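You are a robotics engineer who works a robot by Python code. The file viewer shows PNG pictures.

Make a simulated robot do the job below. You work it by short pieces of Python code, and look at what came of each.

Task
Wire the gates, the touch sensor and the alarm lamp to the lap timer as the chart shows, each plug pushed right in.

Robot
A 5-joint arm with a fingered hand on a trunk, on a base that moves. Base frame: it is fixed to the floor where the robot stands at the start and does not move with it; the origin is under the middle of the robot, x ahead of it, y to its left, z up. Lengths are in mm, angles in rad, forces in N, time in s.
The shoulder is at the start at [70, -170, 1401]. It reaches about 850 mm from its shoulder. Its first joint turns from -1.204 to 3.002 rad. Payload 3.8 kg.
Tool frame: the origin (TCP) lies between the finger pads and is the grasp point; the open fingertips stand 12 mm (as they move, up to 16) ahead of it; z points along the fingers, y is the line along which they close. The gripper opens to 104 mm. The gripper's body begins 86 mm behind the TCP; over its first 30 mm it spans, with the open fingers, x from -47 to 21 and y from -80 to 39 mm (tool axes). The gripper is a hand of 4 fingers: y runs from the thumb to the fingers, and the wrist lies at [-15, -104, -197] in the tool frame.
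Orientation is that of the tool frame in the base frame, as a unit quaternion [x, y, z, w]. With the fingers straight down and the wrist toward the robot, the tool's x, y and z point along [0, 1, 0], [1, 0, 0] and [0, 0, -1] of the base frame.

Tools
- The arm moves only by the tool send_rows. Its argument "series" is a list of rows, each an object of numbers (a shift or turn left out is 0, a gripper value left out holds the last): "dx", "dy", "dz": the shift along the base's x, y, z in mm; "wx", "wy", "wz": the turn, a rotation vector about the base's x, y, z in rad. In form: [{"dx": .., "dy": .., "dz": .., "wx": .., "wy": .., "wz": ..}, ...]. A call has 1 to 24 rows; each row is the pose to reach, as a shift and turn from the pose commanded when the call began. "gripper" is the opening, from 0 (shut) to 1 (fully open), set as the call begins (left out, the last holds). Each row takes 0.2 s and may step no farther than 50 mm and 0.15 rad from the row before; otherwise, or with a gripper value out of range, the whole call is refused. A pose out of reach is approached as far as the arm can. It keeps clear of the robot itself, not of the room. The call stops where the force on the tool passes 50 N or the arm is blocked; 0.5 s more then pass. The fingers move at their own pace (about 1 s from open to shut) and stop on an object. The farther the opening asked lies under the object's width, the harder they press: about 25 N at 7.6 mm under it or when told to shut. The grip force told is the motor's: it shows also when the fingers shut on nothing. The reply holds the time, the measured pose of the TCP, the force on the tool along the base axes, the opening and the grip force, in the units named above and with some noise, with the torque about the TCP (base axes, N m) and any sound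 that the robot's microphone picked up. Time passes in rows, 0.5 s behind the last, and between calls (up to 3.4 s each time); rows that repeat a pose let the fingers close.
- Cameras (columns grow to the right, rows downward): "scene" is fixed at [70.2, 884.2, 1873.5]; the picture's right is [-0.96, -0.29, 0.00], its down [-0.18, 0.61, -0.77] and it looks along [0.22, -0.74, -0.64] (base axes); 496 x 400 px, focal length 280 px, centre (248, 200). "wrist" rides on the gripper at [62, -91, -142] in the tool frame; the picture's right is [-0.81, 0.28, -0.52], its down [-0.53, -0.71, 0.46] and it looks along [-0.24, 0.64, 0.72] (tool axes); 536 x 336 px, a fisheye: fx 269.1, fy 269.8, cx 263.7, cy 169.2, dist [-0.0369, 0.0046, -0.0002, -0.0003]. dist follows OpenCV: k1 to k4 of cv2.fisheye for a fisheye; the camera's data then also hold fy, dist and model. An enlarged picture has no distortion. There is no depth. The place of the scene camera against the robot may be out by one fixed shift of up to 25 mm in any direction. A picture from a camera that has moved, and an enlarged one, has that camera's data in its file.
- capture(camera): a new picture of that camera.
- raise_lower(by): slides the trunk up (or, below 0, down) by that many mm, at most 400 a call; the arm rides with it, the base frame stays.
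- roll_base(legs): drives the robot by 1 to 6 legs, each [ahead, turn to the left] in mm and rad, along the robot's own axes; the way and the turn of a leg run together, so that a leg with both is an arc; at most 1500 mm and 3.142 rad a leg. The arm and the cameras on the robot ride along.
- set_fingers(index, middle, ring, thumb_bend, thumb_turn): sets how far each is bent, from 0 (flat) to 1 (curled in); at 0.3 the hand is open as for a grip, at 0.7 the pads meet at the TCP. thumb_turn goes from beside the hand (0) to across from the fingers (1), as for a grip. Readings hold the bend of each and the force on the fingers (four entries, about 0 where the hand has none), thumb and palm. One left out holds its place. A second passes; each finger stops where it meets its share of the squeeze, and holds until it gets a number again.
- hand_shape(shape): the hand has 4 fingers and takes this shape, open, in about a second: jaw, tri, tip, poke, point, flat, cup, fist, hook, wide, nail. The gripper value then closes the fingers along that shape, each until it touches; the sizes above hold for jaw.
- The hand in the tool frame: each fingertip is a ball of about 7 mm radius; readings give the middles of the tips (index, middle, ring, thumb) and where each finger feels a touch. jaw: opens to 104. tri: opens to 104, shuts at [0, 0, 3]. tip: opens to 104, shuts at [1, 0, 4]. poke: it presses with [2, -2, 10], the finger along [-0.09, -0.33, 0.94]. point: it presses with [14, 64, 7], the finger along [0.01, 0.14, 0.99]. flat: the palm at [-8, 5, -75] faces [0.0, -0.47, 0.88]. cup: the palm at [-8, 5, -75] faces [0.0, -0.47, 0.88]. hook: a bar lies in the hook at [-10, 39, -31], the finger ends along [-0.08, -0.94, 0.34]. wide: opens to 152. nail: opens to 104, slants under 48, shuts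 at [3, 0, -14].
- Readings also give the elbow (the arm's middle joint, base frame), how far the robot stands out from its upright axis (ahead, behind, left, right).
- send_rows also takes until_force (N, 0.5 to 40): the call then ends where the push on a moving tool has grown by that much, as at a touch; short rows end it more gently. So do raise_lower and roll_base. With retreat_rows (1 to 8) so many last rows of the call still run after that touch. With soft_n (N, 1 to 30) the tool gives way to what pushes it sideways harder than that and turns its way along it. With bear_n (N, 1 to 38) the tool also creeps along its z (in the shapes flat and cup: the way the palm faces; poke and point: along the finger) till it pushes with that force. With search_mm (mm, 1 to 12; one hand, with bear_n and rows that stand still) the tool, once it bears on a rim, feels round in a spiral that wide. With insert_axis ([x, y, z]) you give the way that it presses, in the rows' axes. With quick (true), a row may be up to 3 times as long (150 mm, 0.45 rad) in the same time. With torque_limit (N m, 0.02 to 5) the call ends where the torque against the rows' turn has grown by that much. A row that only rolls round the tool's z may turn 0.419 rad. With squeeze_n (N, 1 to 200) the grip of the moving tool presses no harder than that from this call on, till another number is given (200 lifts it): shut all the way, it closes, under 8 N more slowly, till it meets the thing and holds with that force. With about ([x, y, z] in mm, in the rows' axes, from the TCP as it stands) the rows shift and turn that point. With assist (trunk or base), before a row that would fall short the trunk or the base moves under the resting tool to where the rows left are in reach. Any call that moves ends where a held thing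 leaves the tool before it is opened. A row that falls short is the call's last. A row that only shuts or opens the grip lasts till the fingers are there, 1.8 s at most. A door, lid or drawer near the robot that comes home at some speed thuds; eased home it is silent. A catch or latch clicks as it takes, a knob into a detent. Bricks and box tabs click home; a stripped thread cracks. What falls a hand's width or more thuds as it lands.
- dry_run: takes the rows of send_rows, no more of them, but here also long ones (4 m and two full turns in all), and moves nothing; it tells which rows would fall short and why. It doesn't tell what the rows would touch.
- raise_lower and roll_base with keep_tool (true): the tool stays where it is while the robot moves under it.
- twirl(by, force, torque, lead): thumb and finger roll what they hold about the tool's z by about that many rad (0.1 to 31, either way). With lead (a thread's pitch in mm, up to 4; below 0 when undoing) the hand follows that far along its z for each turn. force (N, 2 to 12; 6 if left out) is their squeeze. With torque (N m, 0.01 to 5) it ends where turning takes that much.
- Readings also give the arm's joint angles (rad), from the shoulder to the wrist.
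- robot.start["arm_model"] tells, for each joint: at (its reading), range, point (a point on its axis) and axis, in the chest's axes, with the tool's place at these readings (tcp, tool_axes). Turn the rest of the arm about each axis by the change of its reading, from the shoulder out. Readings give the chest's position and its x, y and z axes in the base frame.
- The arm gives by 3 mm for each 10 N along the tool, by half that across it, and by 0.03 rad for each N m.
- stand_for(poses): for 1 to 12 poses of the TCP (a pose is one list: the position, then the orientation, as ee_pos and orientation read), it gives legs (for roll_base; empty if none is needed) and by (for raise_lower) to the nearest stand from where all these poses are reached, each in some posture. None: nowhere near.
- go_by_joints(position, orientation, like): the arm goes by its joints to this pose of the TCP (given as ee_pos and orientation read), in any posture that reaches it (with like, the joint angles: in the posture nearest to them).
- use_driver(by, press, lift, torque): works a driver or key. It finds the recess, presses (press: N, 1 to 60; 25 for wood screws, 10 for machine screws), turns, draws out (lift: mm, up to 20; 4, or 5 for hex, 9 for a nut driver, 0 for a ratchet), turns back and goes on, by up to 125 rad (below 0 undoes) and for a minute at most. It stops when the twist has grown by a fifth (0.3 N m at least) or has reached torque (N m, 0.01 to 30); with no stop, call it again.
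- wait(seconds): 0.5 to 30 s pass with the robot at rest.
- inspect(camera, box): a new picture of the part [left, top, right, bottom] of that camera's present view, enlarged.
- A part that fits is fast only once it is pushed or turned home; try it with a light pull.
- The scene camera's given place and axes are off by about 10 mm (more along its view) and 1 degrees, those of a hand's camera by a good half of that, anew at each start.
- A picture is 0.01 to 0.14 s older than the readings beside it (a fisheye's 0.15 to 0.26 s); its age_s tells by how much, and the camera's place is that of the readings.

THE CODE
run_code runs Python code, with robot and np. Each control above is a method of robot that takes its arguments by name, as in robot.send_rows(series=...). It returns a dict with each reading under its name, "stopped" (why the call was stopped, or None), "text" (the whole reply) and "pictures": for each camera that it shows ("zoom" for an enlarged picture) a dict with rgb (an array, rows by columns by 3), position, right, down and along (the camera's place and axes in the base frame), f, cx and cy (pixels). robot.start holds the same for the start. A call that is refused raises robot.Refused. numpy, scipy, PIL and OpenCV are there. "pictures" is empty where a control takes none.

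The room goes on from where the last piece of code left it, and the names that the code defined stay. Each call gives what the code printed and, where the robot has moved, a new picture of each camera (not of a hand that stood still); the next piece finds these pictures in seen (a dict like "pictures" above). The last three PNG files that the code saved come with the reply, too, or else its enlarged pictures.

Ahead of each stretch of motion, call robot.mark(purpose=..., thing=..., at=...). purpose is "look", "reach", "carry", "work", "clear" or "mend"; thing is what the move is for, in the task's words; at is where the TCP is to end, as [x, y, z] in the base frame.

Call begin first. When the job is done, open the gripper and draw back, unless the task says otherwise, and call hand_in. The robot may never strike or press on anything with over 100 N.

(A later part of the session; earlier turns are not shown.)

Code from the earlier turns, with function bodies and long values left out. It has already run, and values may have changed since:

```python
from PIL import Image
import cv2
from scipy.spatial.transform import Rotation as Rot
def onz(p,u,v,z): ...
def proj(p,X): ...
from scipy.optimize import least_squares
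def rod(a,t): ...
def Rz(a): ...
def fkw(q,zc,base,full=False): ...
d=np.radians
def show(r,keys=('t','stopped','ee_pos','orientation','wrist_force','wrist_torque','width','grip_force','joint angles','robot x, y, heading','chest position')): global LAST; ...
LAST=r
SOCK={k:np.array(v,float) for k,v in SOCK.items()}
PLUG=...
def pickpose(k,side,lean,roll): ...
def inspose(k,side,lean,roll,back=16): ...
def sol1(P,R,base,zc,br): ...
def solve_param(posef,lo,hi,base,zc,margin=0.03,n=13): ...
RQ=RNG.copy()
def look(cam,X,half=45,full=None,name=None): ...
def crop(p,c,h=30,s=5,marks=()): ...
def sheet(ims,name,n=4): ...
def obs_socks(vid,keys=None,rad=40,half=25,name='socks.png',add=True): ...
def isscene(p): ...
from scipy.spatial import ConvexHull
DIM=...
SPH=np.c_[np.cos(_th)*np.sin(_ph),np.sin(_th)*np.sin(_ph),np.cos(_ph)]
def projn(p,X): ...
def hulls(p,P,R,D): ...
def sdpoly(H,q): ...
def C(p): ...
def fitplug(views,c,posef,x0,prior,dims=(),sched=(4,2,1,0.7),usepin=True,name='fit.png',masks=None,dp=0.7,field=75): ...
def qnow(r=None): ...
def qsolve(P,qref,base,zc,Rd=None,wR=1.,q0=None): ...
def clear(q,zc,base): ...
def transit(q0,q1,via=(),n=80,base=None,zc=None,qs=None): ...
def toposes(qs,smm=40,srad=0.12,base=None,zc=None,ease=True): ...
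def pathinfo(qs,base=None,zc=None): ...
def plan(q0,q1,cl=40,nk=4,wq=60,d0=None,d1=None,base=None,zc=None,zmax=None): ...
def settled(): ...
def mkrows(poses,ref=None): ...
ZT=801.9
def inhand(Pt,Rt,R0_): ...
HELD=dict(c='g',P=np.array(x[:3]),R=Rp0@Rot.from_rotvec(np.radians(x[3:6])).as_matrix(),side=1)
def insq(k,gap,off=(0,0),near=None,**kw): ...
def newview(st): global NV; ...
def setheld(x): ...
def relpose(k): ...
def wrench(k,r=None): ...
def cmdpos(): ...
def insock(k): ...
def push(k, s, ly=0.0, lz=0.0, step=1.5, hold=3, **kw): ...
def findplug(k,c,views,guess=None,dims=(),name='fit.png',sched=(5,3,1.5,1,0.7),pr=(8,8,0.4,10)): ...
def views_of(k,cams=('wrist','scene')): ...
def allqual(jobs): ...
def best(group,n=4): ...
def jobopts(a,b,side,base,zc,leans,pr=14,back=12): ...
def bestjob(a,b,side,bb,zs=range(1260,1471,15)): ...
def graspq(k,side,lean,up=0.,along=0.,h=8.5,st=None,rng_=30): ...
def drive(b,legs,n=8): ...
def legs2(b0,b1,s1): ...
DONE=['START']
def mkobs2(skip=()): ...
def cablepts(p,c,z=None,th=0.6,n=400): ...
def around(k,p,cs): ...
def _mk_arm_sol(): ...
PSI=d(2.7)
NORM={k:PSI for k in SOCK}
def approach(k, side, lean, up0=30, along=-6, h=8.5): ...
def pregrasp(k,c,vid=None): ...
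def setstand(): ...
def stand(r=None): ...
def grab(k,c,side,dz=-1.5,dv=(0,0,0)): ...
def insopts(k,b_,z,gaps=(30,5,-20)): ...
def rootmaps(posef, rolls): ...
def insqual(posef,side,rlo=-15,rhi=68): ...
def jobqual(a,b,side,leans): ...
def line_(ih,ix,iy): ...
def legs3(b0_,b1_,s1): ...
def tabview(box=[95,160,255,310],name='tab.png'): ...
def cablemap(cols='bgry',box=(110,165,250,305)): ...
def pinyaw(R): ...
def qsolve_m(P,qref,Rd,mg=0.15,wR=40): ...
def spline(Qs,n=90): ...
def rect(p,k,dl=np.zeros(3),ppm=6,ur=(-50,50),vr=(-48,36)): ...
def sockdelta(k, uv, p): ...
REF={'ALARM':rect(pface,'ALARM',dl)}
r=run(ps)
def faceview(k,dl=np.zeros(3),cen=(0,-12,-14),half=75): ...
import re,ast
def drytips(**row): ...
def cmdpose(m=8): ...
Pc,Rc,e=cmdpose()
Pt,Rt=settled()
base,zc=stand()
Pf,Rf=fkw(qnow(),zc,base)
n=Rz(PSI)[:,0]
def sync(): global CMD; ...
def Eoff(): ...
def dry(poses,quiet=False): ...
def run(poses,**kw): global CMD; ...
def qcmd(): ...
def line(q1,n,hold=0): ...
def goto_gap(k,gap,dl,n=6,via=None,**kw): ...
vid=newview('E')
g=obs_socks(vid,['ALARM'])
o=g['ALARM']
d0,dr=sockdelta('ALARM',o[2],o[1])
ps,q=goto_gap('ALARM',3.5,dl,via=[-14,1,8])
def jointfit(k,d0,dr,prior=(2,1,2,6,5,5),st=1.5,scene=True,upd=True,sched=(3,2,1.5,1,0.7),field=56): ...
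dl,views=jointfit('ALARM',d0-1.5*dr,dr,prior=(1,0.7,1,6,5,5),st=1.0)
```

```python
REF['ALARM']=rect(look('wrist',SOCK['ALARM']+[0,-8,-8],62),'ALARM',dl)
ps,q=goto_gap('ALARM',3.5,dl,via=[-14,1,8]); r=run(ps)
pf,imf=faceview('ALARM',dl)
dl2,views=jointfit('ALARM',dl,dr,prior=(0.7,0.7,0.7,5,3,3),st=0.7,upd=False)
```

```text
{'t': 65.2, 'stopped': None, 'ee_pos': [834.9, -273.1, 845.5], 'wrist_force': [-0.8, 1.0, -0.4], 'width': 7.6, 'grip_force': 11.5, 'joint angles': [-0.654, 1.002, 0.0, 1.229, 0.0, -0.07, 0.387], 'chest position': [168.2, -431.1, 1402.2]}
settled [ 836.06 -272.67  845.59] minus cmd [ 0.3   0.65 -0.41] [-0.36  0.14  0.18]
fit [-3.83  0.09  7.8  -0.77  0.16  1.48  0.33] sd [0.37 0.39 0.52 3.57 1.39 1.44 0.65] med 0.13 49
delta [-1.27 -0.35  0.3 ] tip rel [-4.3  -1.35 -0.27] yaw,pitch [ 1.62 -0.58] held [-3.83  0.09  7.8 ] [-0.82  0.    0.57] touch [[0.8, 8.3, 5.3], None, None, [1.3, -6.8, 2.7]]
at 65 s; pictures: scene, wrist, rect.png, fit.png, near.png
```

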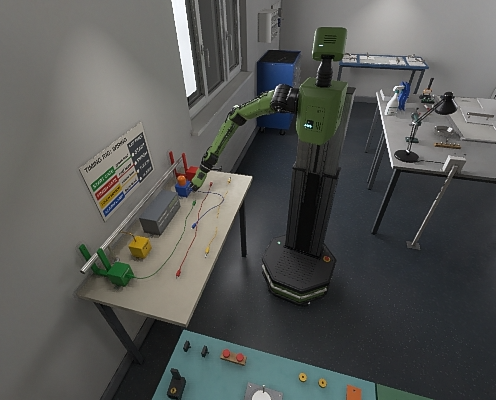

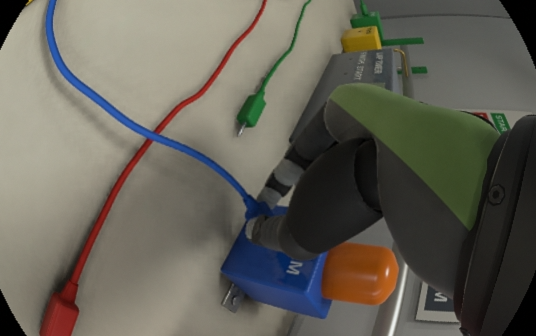

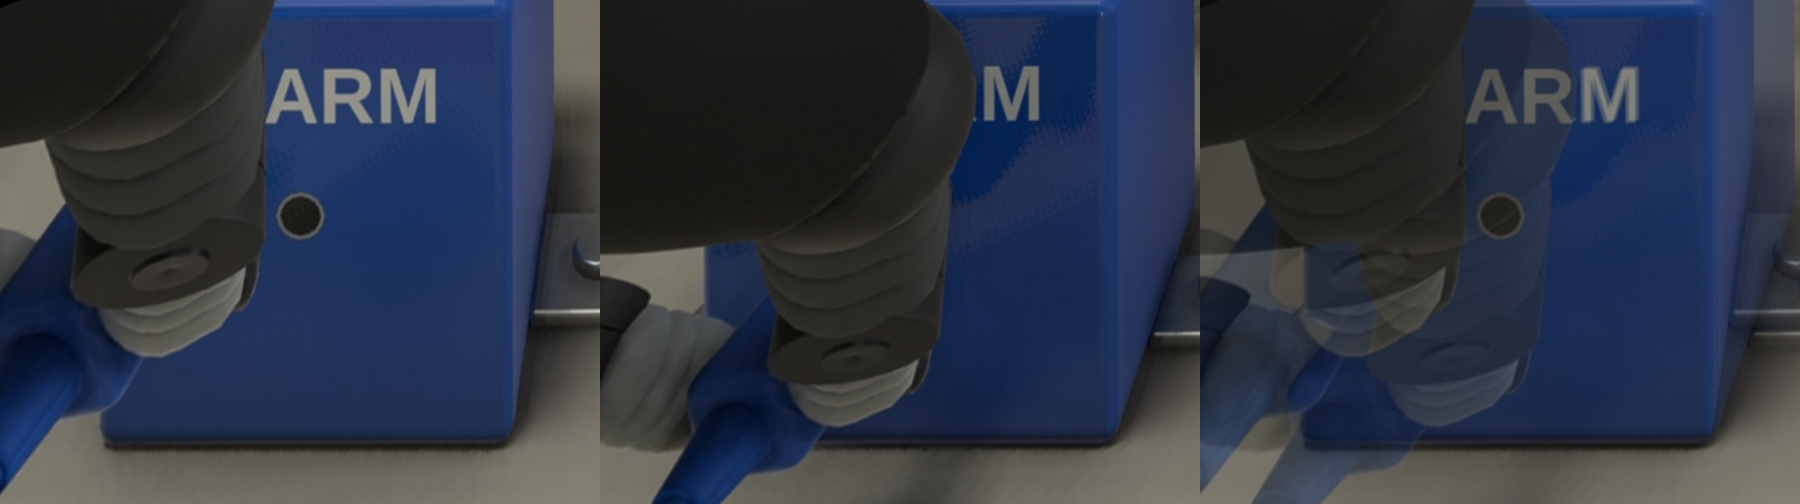

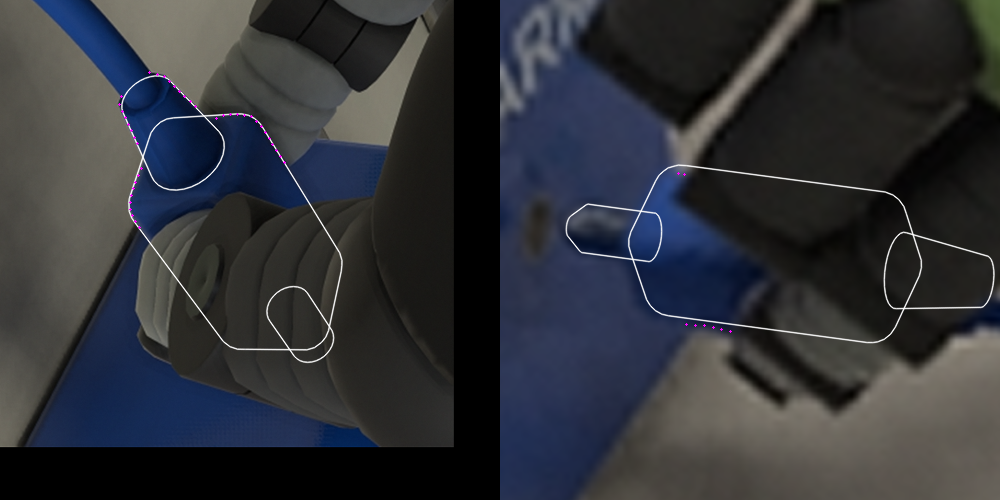

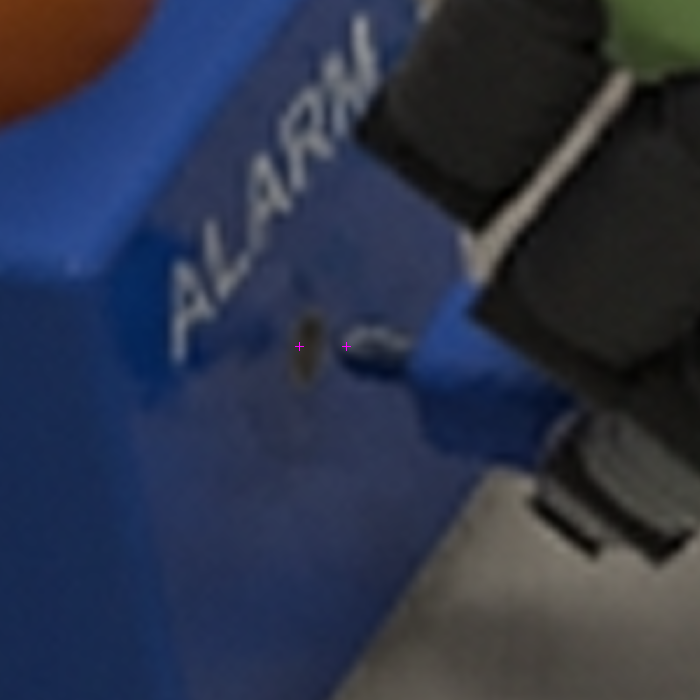

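```python
def along_poses(k,ss,lat=(0,0),lats=None):
    base,zc=stand(); Pt,Rt=CMD; U=Rz(NORM[k]); n=U[:,0]; piv=Pt+Rt@HELD['P']; out=[]
    for i,s in enumerate(ss):
        l=lat if lats is None else lats[i]
        def pf(ro):
            Q=rod(n,d(ro)); return piv+Q@(Pt-piv)+n*s+U[:,1]*l[0]+U[:,2]*l[1],Q@Rt
        o=solve_param(pf,-14,14,base,zc,n=8,margin=0.0); o.sort(key=lambda t:abs(t[0])); out.append(pf(o[0][0]))
    return out
def tool_lat(k,ly,lz):
    Rt=CMD[1]; U=Rz(NORM[k]); n=U[:,0]; yt=Rt[:,1]-n*(n@Rt[:,1]); yt/=np.linalg.norm(yt); zt=Rt[:,2]-n*(n@Rt[:,2])-yt*(yt@Rt[:,2]); zt/=np.linalg.norm(zt)
    l=yt*ly+zt*lz; return np.array([l@U[:,1],l@U[:,2]])
def push(k,s,ly=0.,lz=0.,step=1.5,hold=3,**kw):
    m=max(1,int(np.ceil(max(abs(s),abs(ly),abs(lz))/step))); ts=np.arange(1,m+1)/m; l=tool_lat(k,ly,lz)
    ps=along_poses(k,s*ts,lats=[l*t for t in ts]); r=run(ps+[ps[-1]]*hold,**kw); wrench(k)
    for l in r['text'].split('\n'):
        if 'mean' in l: print(l)
    return r
ps=along_poses('ALARM',[0.8,2,3.5,5,6.5,8,9.5,11],lat=(0.8,0.3)); r=run(ps+[ps[-1]]*2,until_force=6); wrench('ALARM')
def sceneclose(k,name='near.png',off=8):
    X=SOCK[k]-Rz(NORM[k])[:,0]*off; p=look('scene',X,22); Cp=C(p); U=Rz(NORM[k]); Image.fromarray(crop(p,proj(Cp,X),50,7,[proj(Cp,SOCK[k])-0.5])).save(name); return p
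p=sceneclose('ALARM'); relpose('ALARM')
```

```text
{'t': 67.4, 'stopped': None, 'ee_pos': [842.5, -271.7, 846.0], 'wrist_force': [-5.4, 1.5, -1.1], 'width': 6.5, 'grip_force': 25.0, 'joint angles': [-0.632, 0.998, 0.0, 1.175, 0.0, -0.003, 0.389], 'chest position': [167.7, -431.9, 1400.3]}
settled [ 844.25 -269.85  845.86] minus cmd [-2.46  2.29 -0.46] [-0.5  0.3  0.5]
force on plug (n,ytool,ztool) [ 5.32 -1.85 -0.93] moment at pin Nmm [ 34.   5. -32.] tips [0.7, 11.4, 3.4] [2.8, -10.1, 2.9] ff 25.5 24.1
tip rel [ 4.9   0.65 -0.31] yaw,pitch [ 0.51 -0.33] held [-3.42 -0.3   7.68] [-0.82 -0.02  0.57]
at 67 s; pictures: scene, wrist, near.png
```

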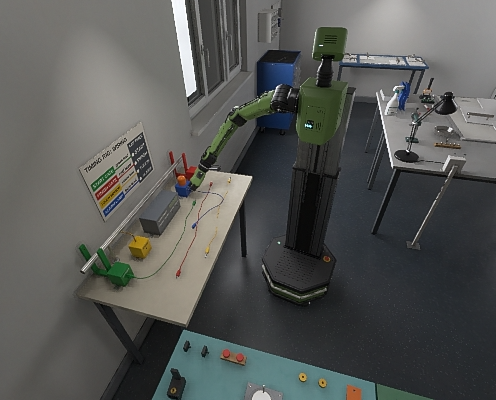

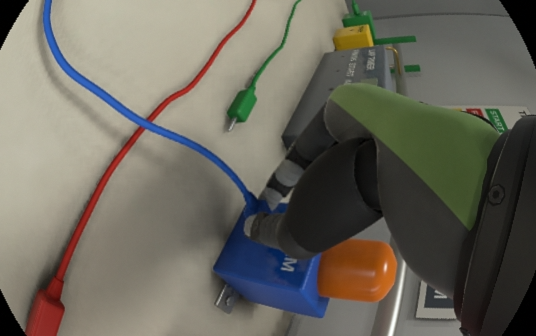

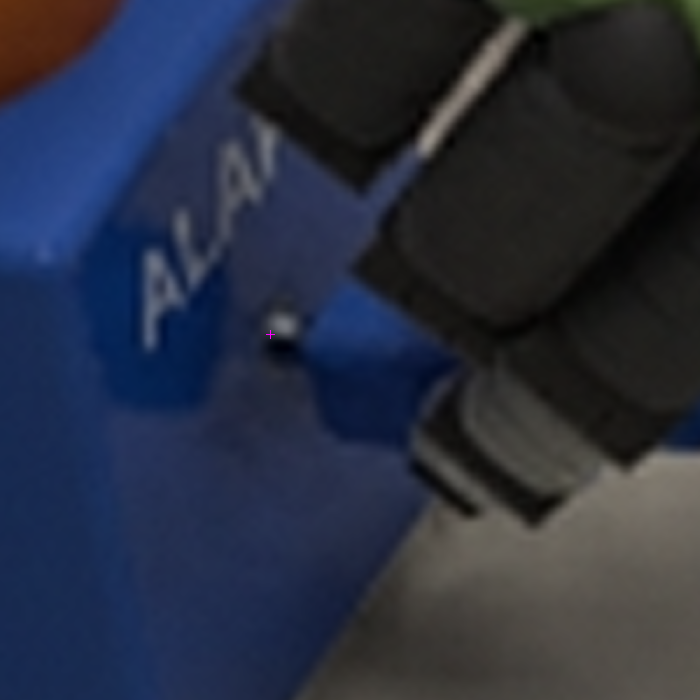

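```python
r=push('ALARM',9.5,ly=-1.0,step=1.3)
p=sceneclose('ALARM'); relpose('ALARM')
```

```text
{'t': 69.9, 'stopped': None, 'ee_pos': [849.5, -271.2, 848.1], 'wrist_force': [-12.8, -0.1, 0.5], 'width': 6.5, 'grip_force': 24.6, 'joint angles': [-0.606, 0.988, 0.0, 1.119, 0.0, 0.058, 0.386], 'chest position': [165.8, -431.2, 1401.1]}
settled [ 850.41 -269.39  846.87] minus cmd [-5.84  3.39  0.46] [-0.04  0.46  0.5 ]
heard: snap
force on plug (n,ytool,ztool) [12.79 -0.47  0.53] moment at pin Nmm [-39.  21.  -3.] tips [0.7, 11.4, 3.4] [2.8, -10.1, 2.9] ff 26.2 26.1
mean force: [-11.97, 0.26, 0.89]
tip rel [11.06  0.95  0.62] yaw,pitch [ 0.51 -0.46] held [-3.42 -0.3   7.68] [-0.82 -0.02  0.57]
at 70 s; pictures: scene, wrist, near.png
```

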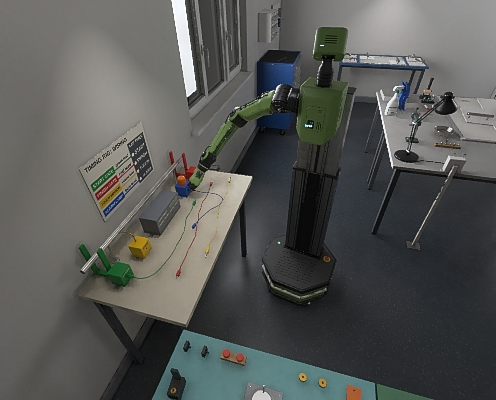

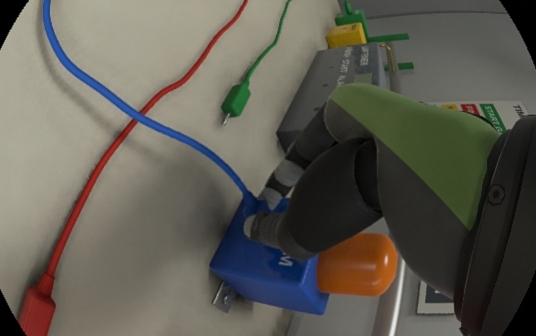

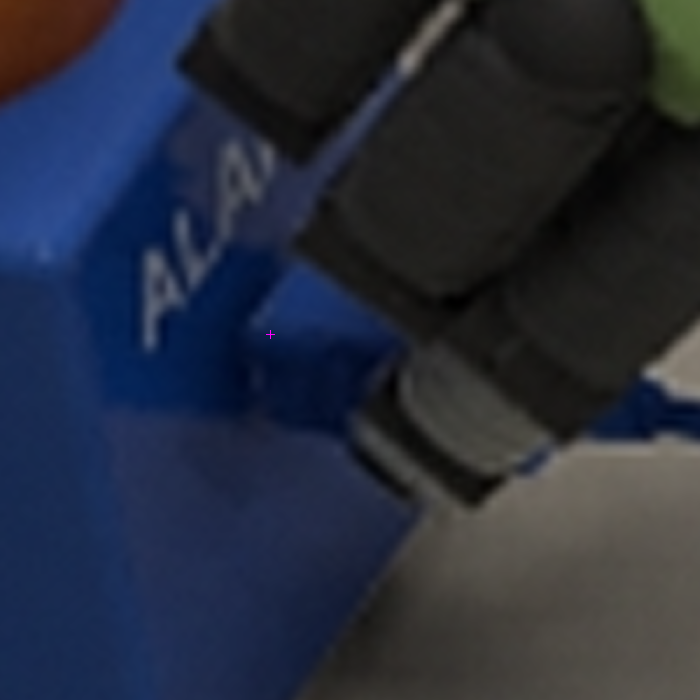

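```python
r=push('ALARM',-11.3,ly=0.5,step=3); p=sceneclose('ALARM'); relpose('ALARM')
T2=tabview(); X=onz(T2,597/2,351/2,ZT+7); PLUG['bL']=(X[:2],80); x,D=findplug('bL','b',views_of('bL',('scene',)),name='f1.png')
GX=np.arange(100,321,20.); GY=np.arange(-260,101,20.); GH=np.arange(40,96,5.); GZC=np.arange(1240,1471,20.)
XX,YY,ZZ=np.meshgrid(GX,GY,GZC,indexing='ij')
JQ={a:jobqual(a,b,s_,(30,35,40) if s_<0 else (15,22,30)) for a,b,s_ in (('gR','tS',-1),('bL','tA',1),('rL','tF',1),('yL','TOUCHs',1))}
q1_={a:np.max([np.minimum(o[1],o[2]) for o in J],0) for a,J in JQ.items()}; q2_={a:np.max([np.minimum(o[1].max(-1),o[2].max(-1)) for o in J],0) for a,J in JQ.items()}
def line_(ih,ix,iy): return f"{GH[ih]:.0f} {GX[ix]:.0f} {GY[iy]:.0f} | "+' '.join(f"{a} {q1_[a][ih,ix,iy].max():.2f} z{GZC[q1_[a][ih,ix,iy]>q1_[a][ih,ix,iy].max()-0.07][[0,-1]]} ({q2_[a][ih,ix,iy]:.2f})" for a in JQ)
Q=np.min([v.max(-1) for v in q1_.values()],0)
for i in np.argsort(-Q.ravel())[:14]: print(line_(*np.unravel_index(i,Q.shape)))
```

```text
{'t': 71.6, 'stopped': None, 'ee_pos': [846.0, -273.5, 845.8], 'wrist_force': [2.0, -0.3, -1.6], 'width': 7.0, 'grip_force': 25.4, 'joint angles': [-0.637, 1.004, 0.0, 1.18, 0.0, -0.017, 0.398], 'chest position': [169.7, -430.1, 1400.1]}
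settled [ 845.49 -272.58  845.3 ] minus cmd [ 0.56  0.1  -1.06] [-0.44  0.28 -0.04]
force on plug (n,ytool,ztool) [-1.98  0.23 -1.63] moment at pin Nmm [-87.  22.  -5.] tips [1.1, 11.1, 4.2] [-3.3, -10.8, 1.9] ff 22.8 22.0
mean force: [2.55, 0.4, -1.47]
tip rel [ 6.01 -2.47 -0.84] yaw,pitch [-0.03 -0.3 ] held [-3.42 -0.3   7.68] [-0.82 -0.02  0.57]
fit [716.55 -23.86 808.84  87.85] sd [0.33 0.63 0.4  1.15] med 0.16 99
45 160 80 | gR 0.50 z[1280. 1420.] (0.50) bL 0.50 z[1380. 1440.] (0.50) rL 0.50 z[1380. 1440.] (0.50) yL 0.50 z[1360. 1420.] (0.50)
45 160 100 | gR 0.50 z[1280. 1420.] (0.50) bL 0.50 z[1380. 1440.] (0.50) rL 0.50 z[1380. 1440.] (0.50) yL 0.50 z[1360. 1420.] (0.50)
45 180 80 | gR 0.50 z[1280. 1400.] (0.50) bL 0.50 z[1380. 1460.] (0.50) rL 0.50 z[1380. 1460.] (0.50) yL 0.50 z[1360. 1440.] (0.50)
45 160 60 | gR 0.50 z[1280. 1400.] (0.50) bL 0.50 z[1380. 1440.] (0.50) rL 0.50 z[1380. 1440.] (0.50) yL 0.50 z[1340. 1400.] (0.50)
45 140 80 | gR 0.50 z[1280. 1400.] (0.50) bL 0.50 z[1360. 1420.] (0.50) rL 0.50 z[1360. 1420.] (0.50) yL 0.50 z[1340. 1380.] (0.50)
45 140 60 | gR 0.50 z[1280. 1400.] (0.50) bL 0.50 z[1360. 1420.] (0.50) rL 0.50 z[1360. 1420.] (0.50) yL 0.50 z[1340. 1380.] (0.50)
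45 180 100 | gR 0.50 z[1300. 1420.] (0.50) bL 0.50 z[1380. 1460.] (0.50) rL 0.50 z[1380. 1460.] (0.50) yL 0.50 z[1380. 1440.] (0.50)
45 140 40 | gR 0.50 z[1280. 1400.] (0.50) bL 0.48 z[1360. 1420.] (0.50) rL 0.50 z[1360. 1420.] (0.50) yL 0.50 z[1340. 1380.] (0.50)
45 180 60 | gR 0.50 z[1280. 1400.] (0.50) bL 0.50 z[1380. 1460.] (0.50) rL 0.48 z[1380. 1460.] (0.50) yL 0.50 z[1360. 1420.] (0.50)
45 160 40 | gR 0.50 z[1300. 1400.] (0.50) bL 0.50 z[1380. 1440.] (0.50) rL 0.48 z[1380. 1440.] (0.50) yL 0.50 z[1340. 1400.] (0.50)
50 140 80 | gR 0.50 z[1320. 1400.] (0.50) bL 0.48 z[1380. 1420.] (0.48) rL 0.49 z[1380. 1420.] (0.49) yL 0.48 z[1360. 1400.] (0.48)
50 120 60 | gR 0.50 z[1300. 1380.] (0.50) bL 0.49 z[1360. 1400.] (0.49) rL 0.48 z[1360. 1400.] (0.48) yL 0.47 z[1340. 1360.] (0.47)
50 140 100 | gR 0.50 z[1360. 1400.] (0.50) bL 0.48 z[1380. 1420.] (0.48) rL 0.49 z[1380. 1420.] (0.49) yL 0.47 z[1360. 1400.] (0.47)
50 140 60 | gR 0.50 z[1300. 1400.] (0.50) bL 0.48 z[1380. 1420.] (0.48) rL 0.49 z[1380. 1420.] (0.49) yL 0.47 z[1360. 1400.] (0.47)
at 72 s; pictures: scene, wrist, near.png, tab.png, f1.png
```

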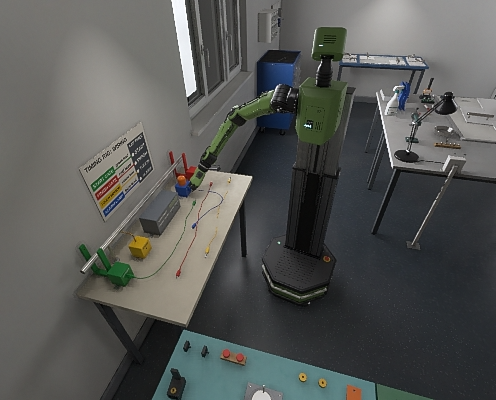

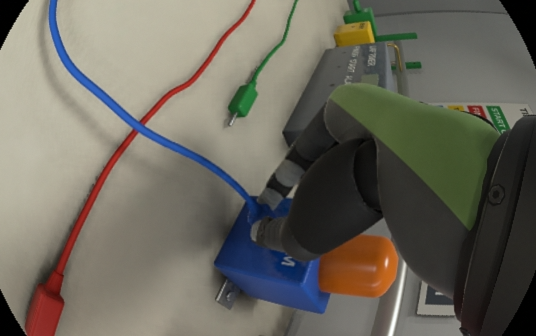

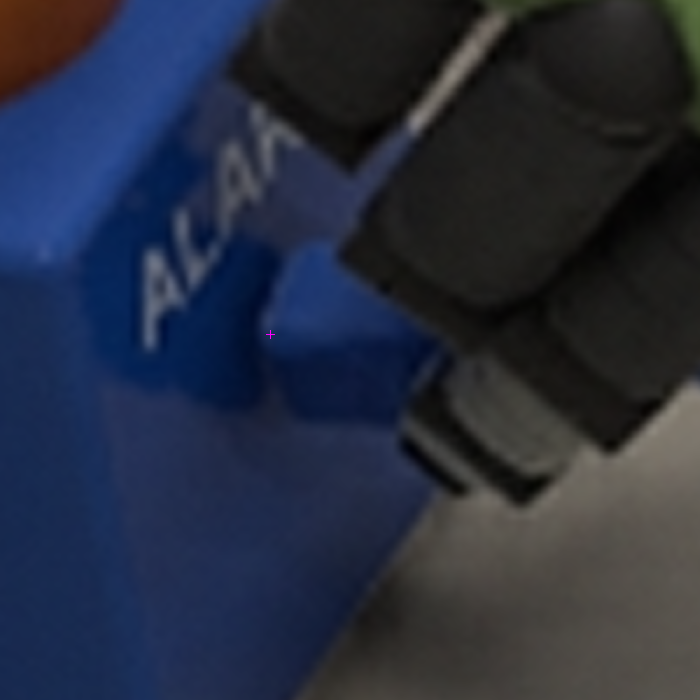

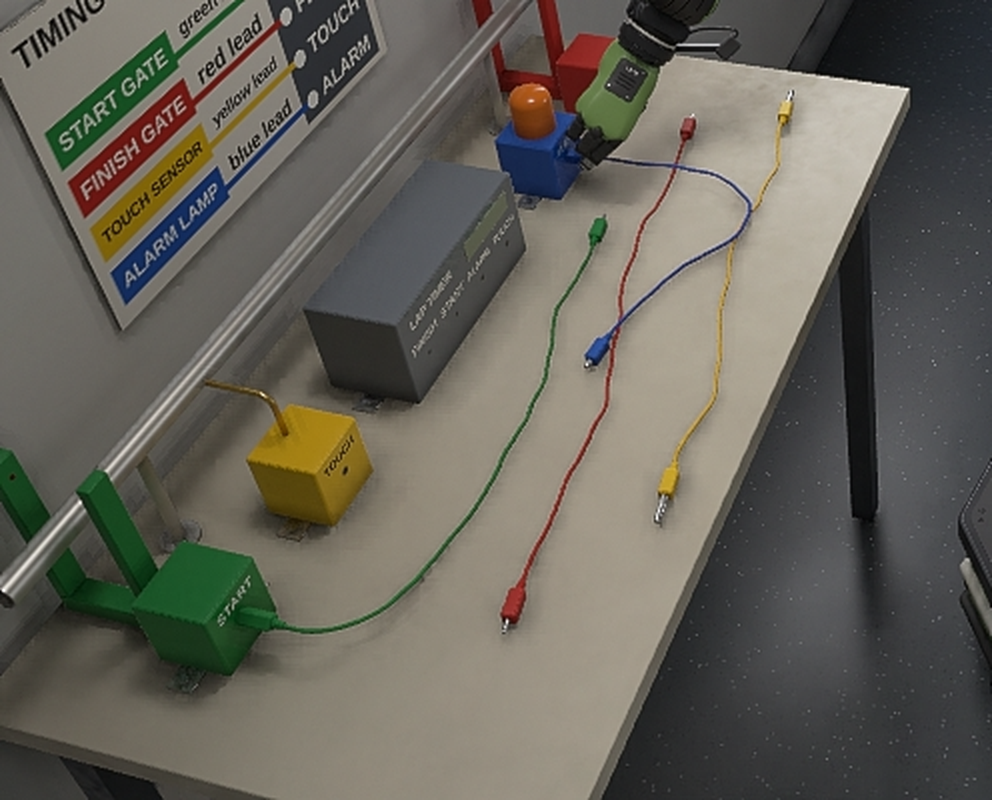

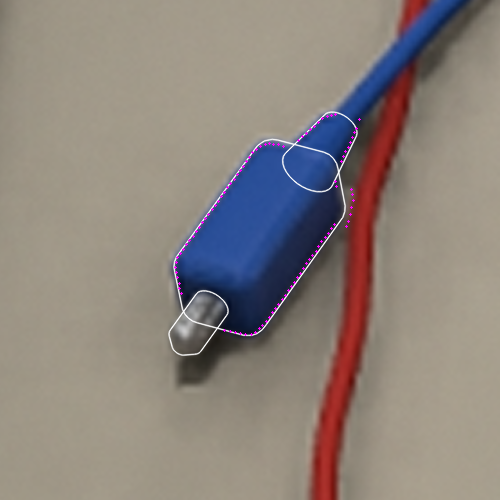

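```python
def overlay(p,k,c,xs,name='ov.png',off=12,h=45,s=6,gain=1.8):
    keep=HELD['c']; HELD['c']=c; Cp=C(p); X=SOCK[k]-Rz(NORM[k])[:,0]*off; cc=proj(Cp,X); ims=[]
    h=int(p['f']/((X-Cp['position'])@Cp['along'])*28); s=max(1,round(250/h))
    for x in xs:
        im=np.clip(crop(p,cc,h,s).astype(float)*gain,0,255).astype('uint8')
        if x is not None:
            for H in hulls(Cp,*insock(k)(x),DIM[c]): cv2.polylines(im,[np.round((H-cc+h)*s*16).astype(np.int32)],True,(255,255,0),1,cv2.LINE_AA,4)
        ims.append(cv2.resize(im,(500,500)))
    sheet(ims,name,3); HELD['c']=keep
Pt,Rt=settled(); Rp=Rz(PSI).T@Rt@HELD['R']; roll=np.degrees(np.arctan2(Rp[2,1],Rp[1,1])); print(roll)
overlay(p,'ALARM','b',[None,[0,0,0,0,0,roll],[2,0,0,0,0,roll]],'ov.png')
pf,imf=faceview('ALARM',dl)
dl2,views=jointfit('ALARM',dl,dr,prior=(3,1.5,2,6,5,6),st=0.7,upd=False,scene=False)
```

```text
-8.56541665881891
fit [-5.73 -0.99  7.97  1.56  0.34 -1.52  0.  ] sd [1.01 1.03 1.44 5.4  3.07 2.62 0.7 ] med 0.15 20
delta [-1.51 -0.44  0.49] tip rel [ 6.56 -4.04  0.72] yaw,pitch [-1.59 -0.43] held [-5.73 -0.99  7.97] [-0.82 -0.05  0.57] touch [[0.1, 7.5, 3.8], None, None, [-1.5, -6.0, 3.4]]
at 72 s; pictures: ov.png, rect.png, fit.png
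```

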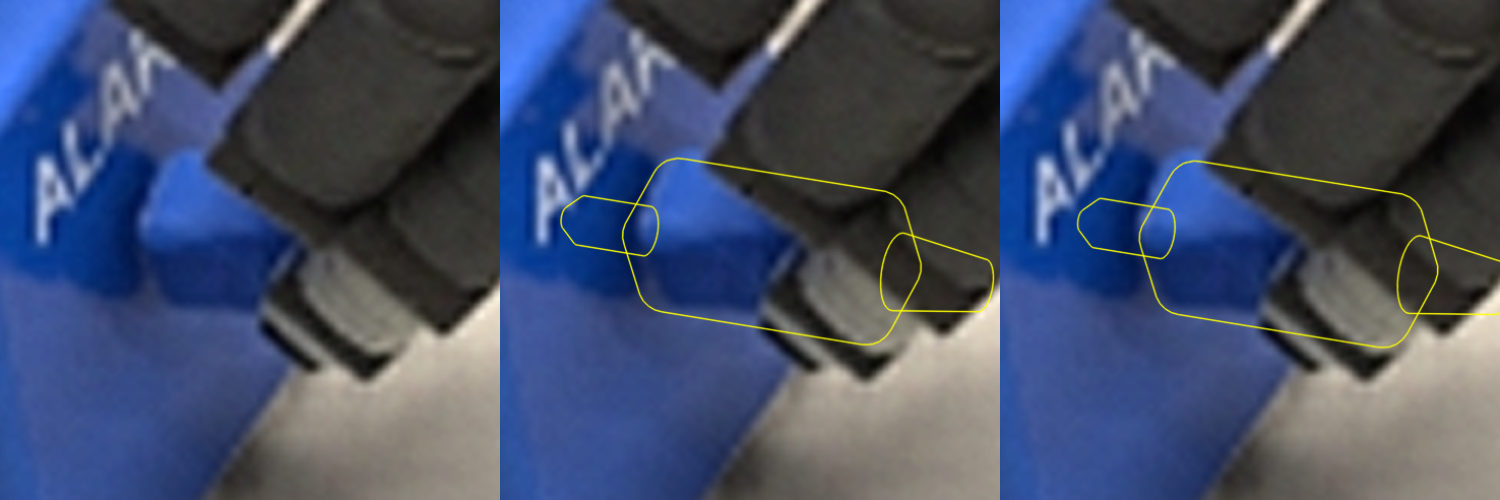

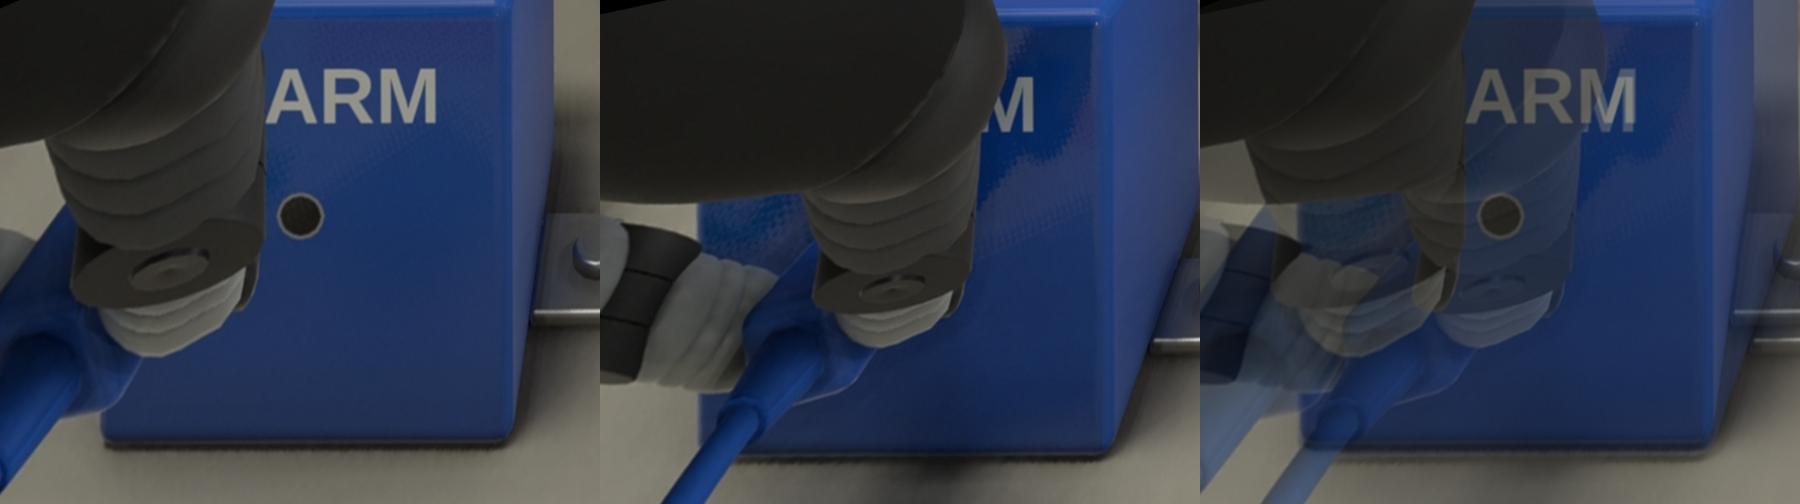

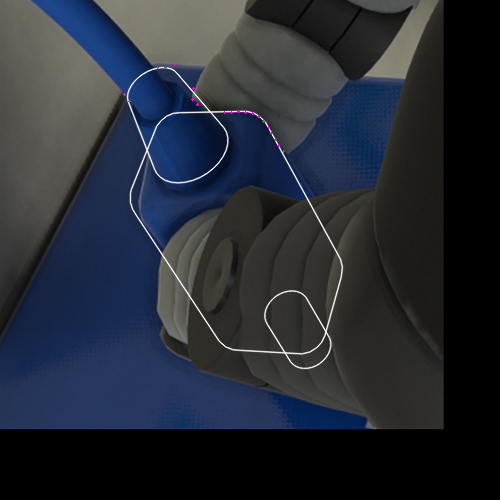

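```python
ps=along_poses('ALARM',[2,4],lat=(0.8,0)); r=run(ps+[ps[-1]]); wrench('ALARM')
robot.mark(purpose='clear',thing='blue plug in ALARM lamp',at=(CMD[0]-CMD[1][:,2]*25).round().tolist())
base,zc=stand(); qa=qsolve(CMD[0]-CMD[1][:,2]*28,qcmd(),base,zc,Rd=CMD[1])
r=run([CMD]+line(qa,3),gripper=0.26)
p=sceneclose('ALARM'); overlay(p,'ALARM','b',[None,[0,0,0,0,0,roll],[2,0,0,0,0,roll]],'ov.png')
pw_=look('wrist',SOCK['ALARM']+[-15,0,0],45); overlay(pw_,'ALARM','b',[None,[0,0,0,0,0,roll],[2,0,0,0,0,roll]],'ov2.png')
```

```text
{'t': 72.3, 'stopped': None, 'ee_pos': [846.1, -272.8, 848.3], 'wrist_force': [-2.5, 0.3, -0.9], 'width': 6.0, 'grip_force': 24.8, 'joint angles': [-0.628, 0.998, 0.0, 1.166, 0.0, -0.002, 0.396], 'chest position': [168.3, -431.0, 1400.9]}
settled [ 847.5  -271.53  846.73] minus cmd [-1.39  0.21  0.36] [-0.5   0.24  0.02]
force on plug (n,ytool,ztool) [ 2.48 -0.5  -0.86] moment at pin Nmm [ 18. -22. -36.] tips [1.1, 11.1, 4.2] [-1.2, -11.5, 3.1] ff 24.0 23.5
{'t': 74.3, 'stopped': None, 'ee_pos': [834.6, -271.6, 868.5], 'wrist_force': [-0.1, -0.4, -1.1], 'width': 27.6, 'grip_force': 0.1, 'joint angles': [-0.764, 1.121, 0.0, 1.323, 0.0, -0.105, 0.552], 'chest position': [168.0, -430.5, 1399.9]}
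settled [ 832.58 -269.95  869.44] minus cmd [-0.27  0.88  0.16] [-0.32 -0.04 -0.  ]
at 74 s; pictures: scene, wrist, near.png, ov.png, ov2.png
```

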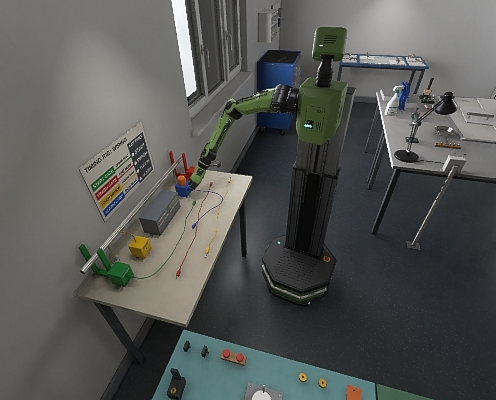

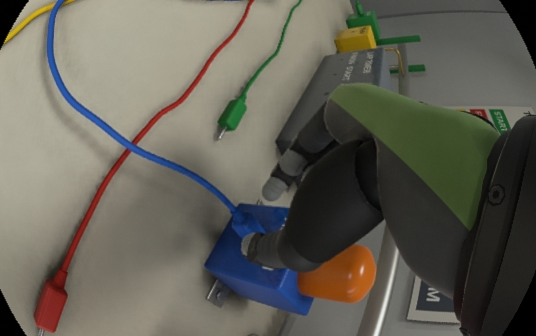

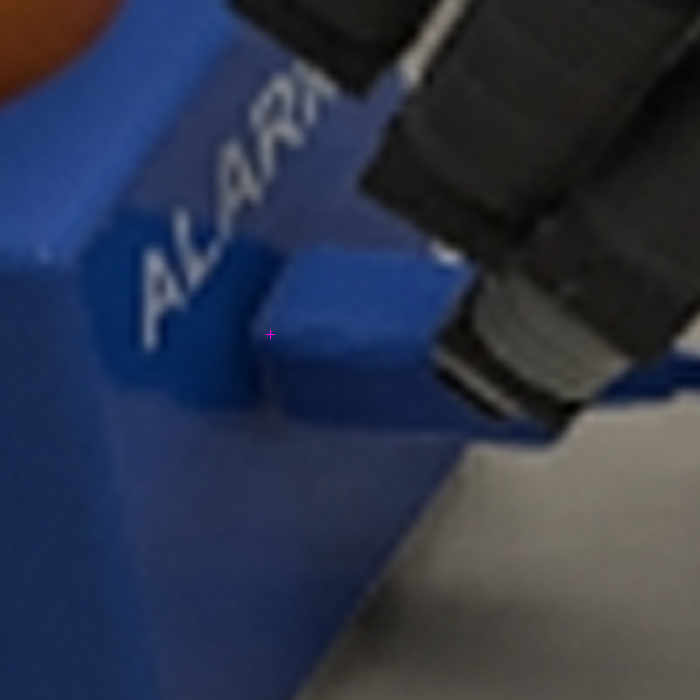

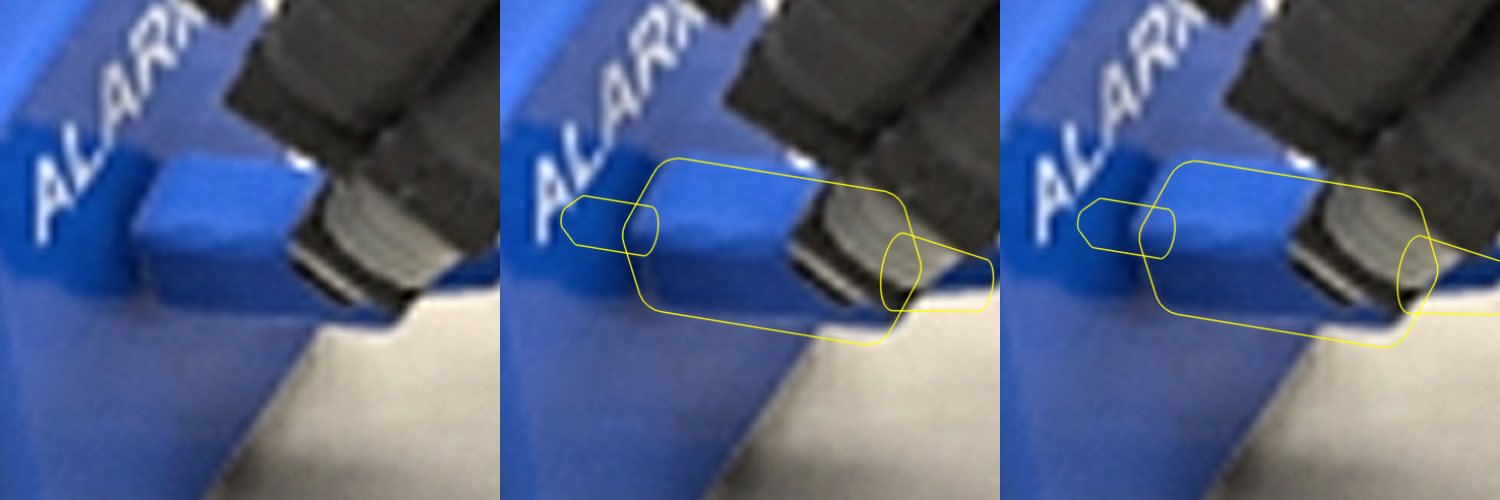

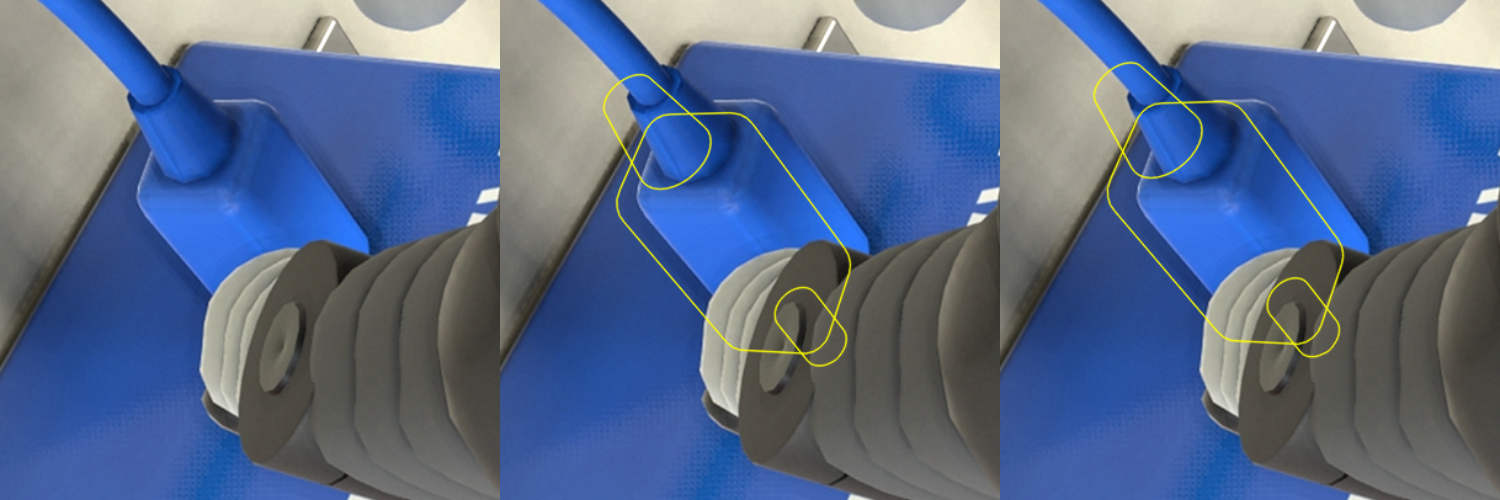

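```python
DONE.append('ALARM'); OB=mkobs2()
def detail(a,hd,x,y,th=0.3):
    ih,ix,iy=abs(GH-hd).argmin(),abs(GX-x).argmin(),abs(GY-y).argmin()
    for l,qp,qi,ro in JQ[a]:
        print(' ',a,l,[(int(z),round(float(qp[ih,ix,iy,j]),2),round(float(qi[ih,ix,iy,j]),2),int(ro[ih,ix,iy,j])) for j,z in enumerate(GZC) if min(qp[ih,ix,iy,j],qi[ih,ix,iy,j])>th])
for st in ((50,160,20),(55,160,-20),(60,180,-40)):
    print(st,line_(abs(GH-st[0]).argmin(),abs(GX-st[1]).argmin(),abs(GY-st[2]).argmin())); detail('gR',*st); detail('bL',*st,th=0.33)
```

```text
(50, 160, 20) 50 160 20 | gR 0.50 z[1280. 1400.] (0.50) bL 0.48 z[1380. 1440.] (0.48) rL 0.47 z[1380. 1440.] (0.47) yL 0.44 z[1340. 1400.] (0.44)
  gR 30 [(1280, 0.32, 0.3, 14), (1300, 0.44, 0.37, -62), (1320, 0.5, 0.44, -61), (1340, 0.5, 0.5, -60), (1360, 0.5, 0.5, -59), (1380, 0.5, 0.5, -58), (1400, 0.5, 0.5, -56), (1420, 0.39, 0.49, -55)]
  gR 35 [(1280, 0.44, 0.36, 2), (1300, 0.5, 0.43, -62), (1320, 0.5, 0.5, -60), (1340, 0.5, 0.5, -59), (1360, 0.49, 0.5, -58), (1380, 0.35, 0.5, -56)]
  gR 40 [(1280, 0.5, 0.43, -63), (1300, 0.5, 0.5, -61), (1340, 0.34, 0.5, -58)]
  bL 15 [(1380, 0.5, 0.35, 1), (1400, 0.5, 0.43, 2), (1420, 0.5, 0.48, 4), (1440, 0.5, 0.37, 5)]
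  bL 22 [(1360, 0.5, 0.36, 3), (1380, 0.5, 0.43, 4), (1400, 0.5, 0.47, 6), (1420, 0.5, 0.46, 7), (1440, 0.5, 0.46, 9), (1460, 0.5, 0.38, 11)]
  bL 30 []
(55, 160, -20) 55 160 -20 | gR 0.50 z[1300. 1400.] (0.50) bL 0.46 z[1400. 1440.] (0.46) rL 0.40 z[1380. 1440.] (0.40) yL 0.38 z[1320. 1400.] (0.40)
  gR 30 [(1340, 0.5, 0.48, -61), (1360, 0.5, 0.5, -60), (1380, 0.5, 0.5, -58), (1400, 0.5, 0.5, -57), (1420, 0.39, 0.46, -56)]
  gR 35 [(1300, 0.47, 0.4, 3), (1320, 0.5, 0.47, -61), (1340, 0.5, 0.5, -60), (1360, 0.5, 0.5, -58), (1380, 0.38, 0.5, -57)]
  gR 40 [(1260, 0.39, 0.32, -65), (1300, 0.5, 0.47, -62), (1320, 0.5, 0.5, 3)]
  bL 15 [(1400, 0.5, 0.38, 1), (1420, 0.5, 0.46, 2), (1440, 0.5, 0.35, 4)]
  bL 22 [(1380, 0.5, 0.37, 3), (1400, 0.5, 0.4, 4), (1420, 0.5, 0.4, 6), (1440, 0.5, 0.39, 8), (1460, 0.5, 0.37, 10)]
  bL 30 []
(60, 180, -40) 60 180 -40 | gR 0.50 z[1320. 1400.] (0.50) bL 0.41 z[1420. 1440.] (0.41) rL 0.28 z[1360. 1440.] (0.31) yL 0.31 z[1320. 1380.] (0.31)
  gR 30 [(1320, 0.3, 0.34, -65), (1340, 0.39, 0.41, -64), (1360, 0.48, 0.49, -62), (1380, 0.5, 0.5, -61), (1400, 0.5, 0.5, -59), (1420, 0.39, 0.5, -58)]
  gR 35 [(1300, 0.3, 0.33, -66), (1320, 0.39, 0.4, -64), (1340, 0.48, 0.48, -62), (1360, 0.5, 0.5, -61)]
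  gR 40 [(1280, 0.31, 0.33, -66), (1300, 0.4, 0.4, -64), (1320, 0.48, 0.48, -62)]
  bL 15 [(1420, 0.5, 0.36, -1), (1440, 0.48, 0.41, 0)]
  bL 22 []
  bL 30 []
at 74 s; pictures: none, as the robot has not moved
```

```python
B4=np.array([165,-10,d(54)]); base,zc=stand()
for l in (34,37,40):
    for z in (1295,1310,1325):
        print(l,z,[(round(t,1),q.round(2).tolist()) for t,q in solve_param(lambda r:pickpose('gR',-1,l,r),-15,15,B4,z)],[[(round(t),float(np.minimum(q-RQ[:,0],RQ[:,1]-q).min().round(2))) for t,q in solve_param(lambda r:inspose('tS',-1,l,r,b_),-35,30,B4,z)] for b_ in (70,40,12)])
qg,ro=graspq('gR',-1,37,along=-6,st=(B4,1310)); Pg,Rg=fkw(qg,1310,B4)
qh=qsolve(Pg+[-25,0,60],qg,B4,1310,Rd=Rg); print(qh,fkw(qh,zc,base)[0])
bnow=np.array(LAST['robot x, y, heading'])
def legs3(b0_,b1_,s1):
    f=lambda v:(np.array(drive(b0_,[[s1,v[0]],[v[1],v[2]]],30)[-1])-b1_)*[1,1,300]
    s=least_squares(f,[0.3,np.sign(s1)*100,-0.3]); return [[float(s1),round(float(s.x[0]),3)],[round(float(s.x[1]),1),round(float(s.x[2]),3)]]
for s1 in (220,330):
    legs=legs3(bnow,B4,s1); print(legs,[(fkw(qh,zc,b)[0][:2].round().tolist(),int(clear(qh,zc,b))) for b in drive(bnow,legs,4)]); print([np.round(b,2).tolist() for b in drive(bnow,legs,2)])
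```

```text
34 1295 [(3.4, [-0.74, 1.14, 1.69, -1.12, 1.31])] [[(-7, 0.34)], [(1, 0.43)], [(17, 0.61)]]
34 1310 [(1.7, [-0.67, 1.07, 1.64, -1.09, 1.21])] [[(-1, 0.4)], [(9, 0.52)], []]
34 1325 [(0.1, [-0.61, 1.01, 1.58, -1.06, 1.12])] [[(5, 0.46)], [(20, 0.62)], []]
37 1295 [(1.9, [-0.68, 1.09, 1.68, -1.17, 1.2])] [[(-9, 0.36)], [(-2, 0.44)], [(9, 0.56)]]
37 1310 [(0.1, [-0.62, 1.03, 1.62, -1.14, 1.1])] [[(-4, 0.42)], [(4, 0.5)], [(19, 0.67)]]
37 1325 [(-1.7, [-0.56, 0.98, 1.56, -1.12, 1.02])] [[(1, 0.47)], [(11, 0.57)], []]
40 1295 [(-0.0, [-0.62, 1.06, 1.66, -1.22, 1.08])] [[(-10, 0.39)], [(-4, 0.45)], [(4, 0.55)]]
40 1310 [(-2.0, [-0.56, 1.0, 1.61, -1.19, 1.0])] [[(-6, 0.43)], [(0, 0.51)], [(11, 0.62)]]
40 1325 [(-4.0, [-0.51, 0.95, 1.54, -1.17, 0.92])] [[(-3, 0.48)], [(5, 0.56)], [(20, 0.72)]]
[-0.9   1.3   1.91 -1.35  1.46] [ 790.52 -300.92  963.34]
[[220.0, 0.53], [218.4, -1.02]] [([772.0, -167.0], 84), ([735.0, -35.0], 112), ([681.0, 92.0], 159), ([611.0, 210.0], 159), ([690.0, 130.0], 159), ([745.0, 33.0], 97), ([774.0, -75.0], 75), ([776.0, -187.0], 82)]
[[168.48, -323.3, 1.7], [140.24, -216.99, 1.96], [125.3, -108.82, 1.45], [165.07, -7.12, 0.94]]
[[330.0, 0.402], [101.1, -0.892]] [([781.0, -159.0], 75), ([758.0, -16.0], 90), ([720.0, 123.0], 131), ([669.0, 258.0], 154), ([733.0, 158.0], 125), ([773.0, 47.0], 73), ([787.0, -70.0], 65), ([776.0, -187.0], 82)]
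[[174.05, -268.41, 1.63], [147.16, -105.62, 1.84], [145.08, -55.11, 1.39], [164.99, -8.65, 0.94]]
at 74 s; pictures: none, as the robot has not moved
```

```python
qg,ro=graspq('gR',-1,39,along=-6,st=(B4,1297)); Pg,Rg=fkw(qg,1297,B4)
qh=qsolve(Pg+[-18,0,35],qg,B4,1297,Rd=Rg); print(qh,fkw(qh,zc,base)[0])
legs=legs3(bnow,B4,260); print(legs,[(fkw(qh,zc,b)[0].round().tolist(),int(clear(qh,zc,b))) for b in drive(bnow,legs,4)])
qs=plan(qcmd(),qh,cl=45,d0=-CMD[1][:,2]); pathinfo(qs); ps=toposes(qs,smm=35,srad=0.135)
robot.mark(purpose='reach',thing='green lead, right plug',at=Pg.round().tolist())
r=run(ps)
vid=newview('E'); g=obs_socks(vid,['FINISH','tT','tA'])
r=robot.roll_base(legs=legs); show(r); setstand(); sync(); print(Eoff())
vid=newview('F'); g=obs_socks(vid,['tF','tS','tA','tT','FINISH'])
T2=tabview()
```

```text
[-0.78  1.19  1.84 -1.33  1.28] [ 796.62 -297.55  951.27]
[[260.0, 0.483], [175.7, -0.974]] [([781.0, -160.0, 951.0], 69), ([748.0, -23.0, 951.0], 94), ([700.0, 109.0, 951.0], 142), ([636.0, 233.0, 951.0], 148), ([710.0, 145.0, 951.0], 137), ([761.0, 41.0, 951.0], 76), ([786.0, -72.0, 951.0], 57), ([783.0, -188.0, 951.0], 68)]
path [[833, -271, 869], [828, -269, 876], [822, -269, 882], [817, -270, 889], [814, -274, 898], [810, -279, 909], [807, -285, 922], [802, -291, 935], [797, -297, 950]]
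clear [7, 10, 13, 17, 20, 24, 29, 35, 43, 51, 54, 56, 59, 62] margin [0.36 1.37 0.67 0.68 1.72] maxstep 0.014
{'t': 77.3, 'stopped': None, 'ee_pos': [797.2, -296.9, 950.5], 'wrist_force': [0.5, -0.5, 0.5], 'width': 27.6, 'grip_force': 0.0, 'joint angles': [-0.784, 1.194, 0.0, 1.836, 0.0, -1.328, 1.285], 'chest position': [168.1, -430.7, 1399.9]}
settled [ 799.03 -296.    950.41] minus cmd [ 2.42  1.55 -0.86] [-0.05  0.03  0.2 ]
FINISH res px [ -2.87 -10.41] mm [-0.42 -1.53] size [3.39 4.68]
tT res px [ 0.61 -2.06] mm [ 0.09 -0.3 ] size [5.72 7.99]
{'t': 81.8, 'stopped': None, 'ee_pos': [783.0, -200.1, 950.9], 'orientation': [0.603, 0.716, -0.205, 0.285], 'wrist_force': [0.8, 0.0, 0.0], 'wrist_torque': [-0.01, -0.02, -0.05], 'width': 27.6, 'grip_force': 0.0, 'joint angles': [-0.78, 1.192, 0.0, 1.834, 0.0, -1.326, 1.281], 'robot x, y, heading': [169.2, -8.0, 0.925], 'chest position': [167.2, -8.7, 1400.4]}
[-0.47  0.37 -0.77]
tA res px [ -3.29 -21.06] mm [-0.43 -2.76] size [4.81 8.44]
tT res px [ -2.95 -23.  ] mm [-0.33 -2.6 ] size [5.42 8.45]
FINISH res px [ -3.53 -10.4 ] mm [-0.71 -2.1 ] size [2.27 4.56]
at 82 s; pictures: scene, wrist, socks.png, tab.png
```

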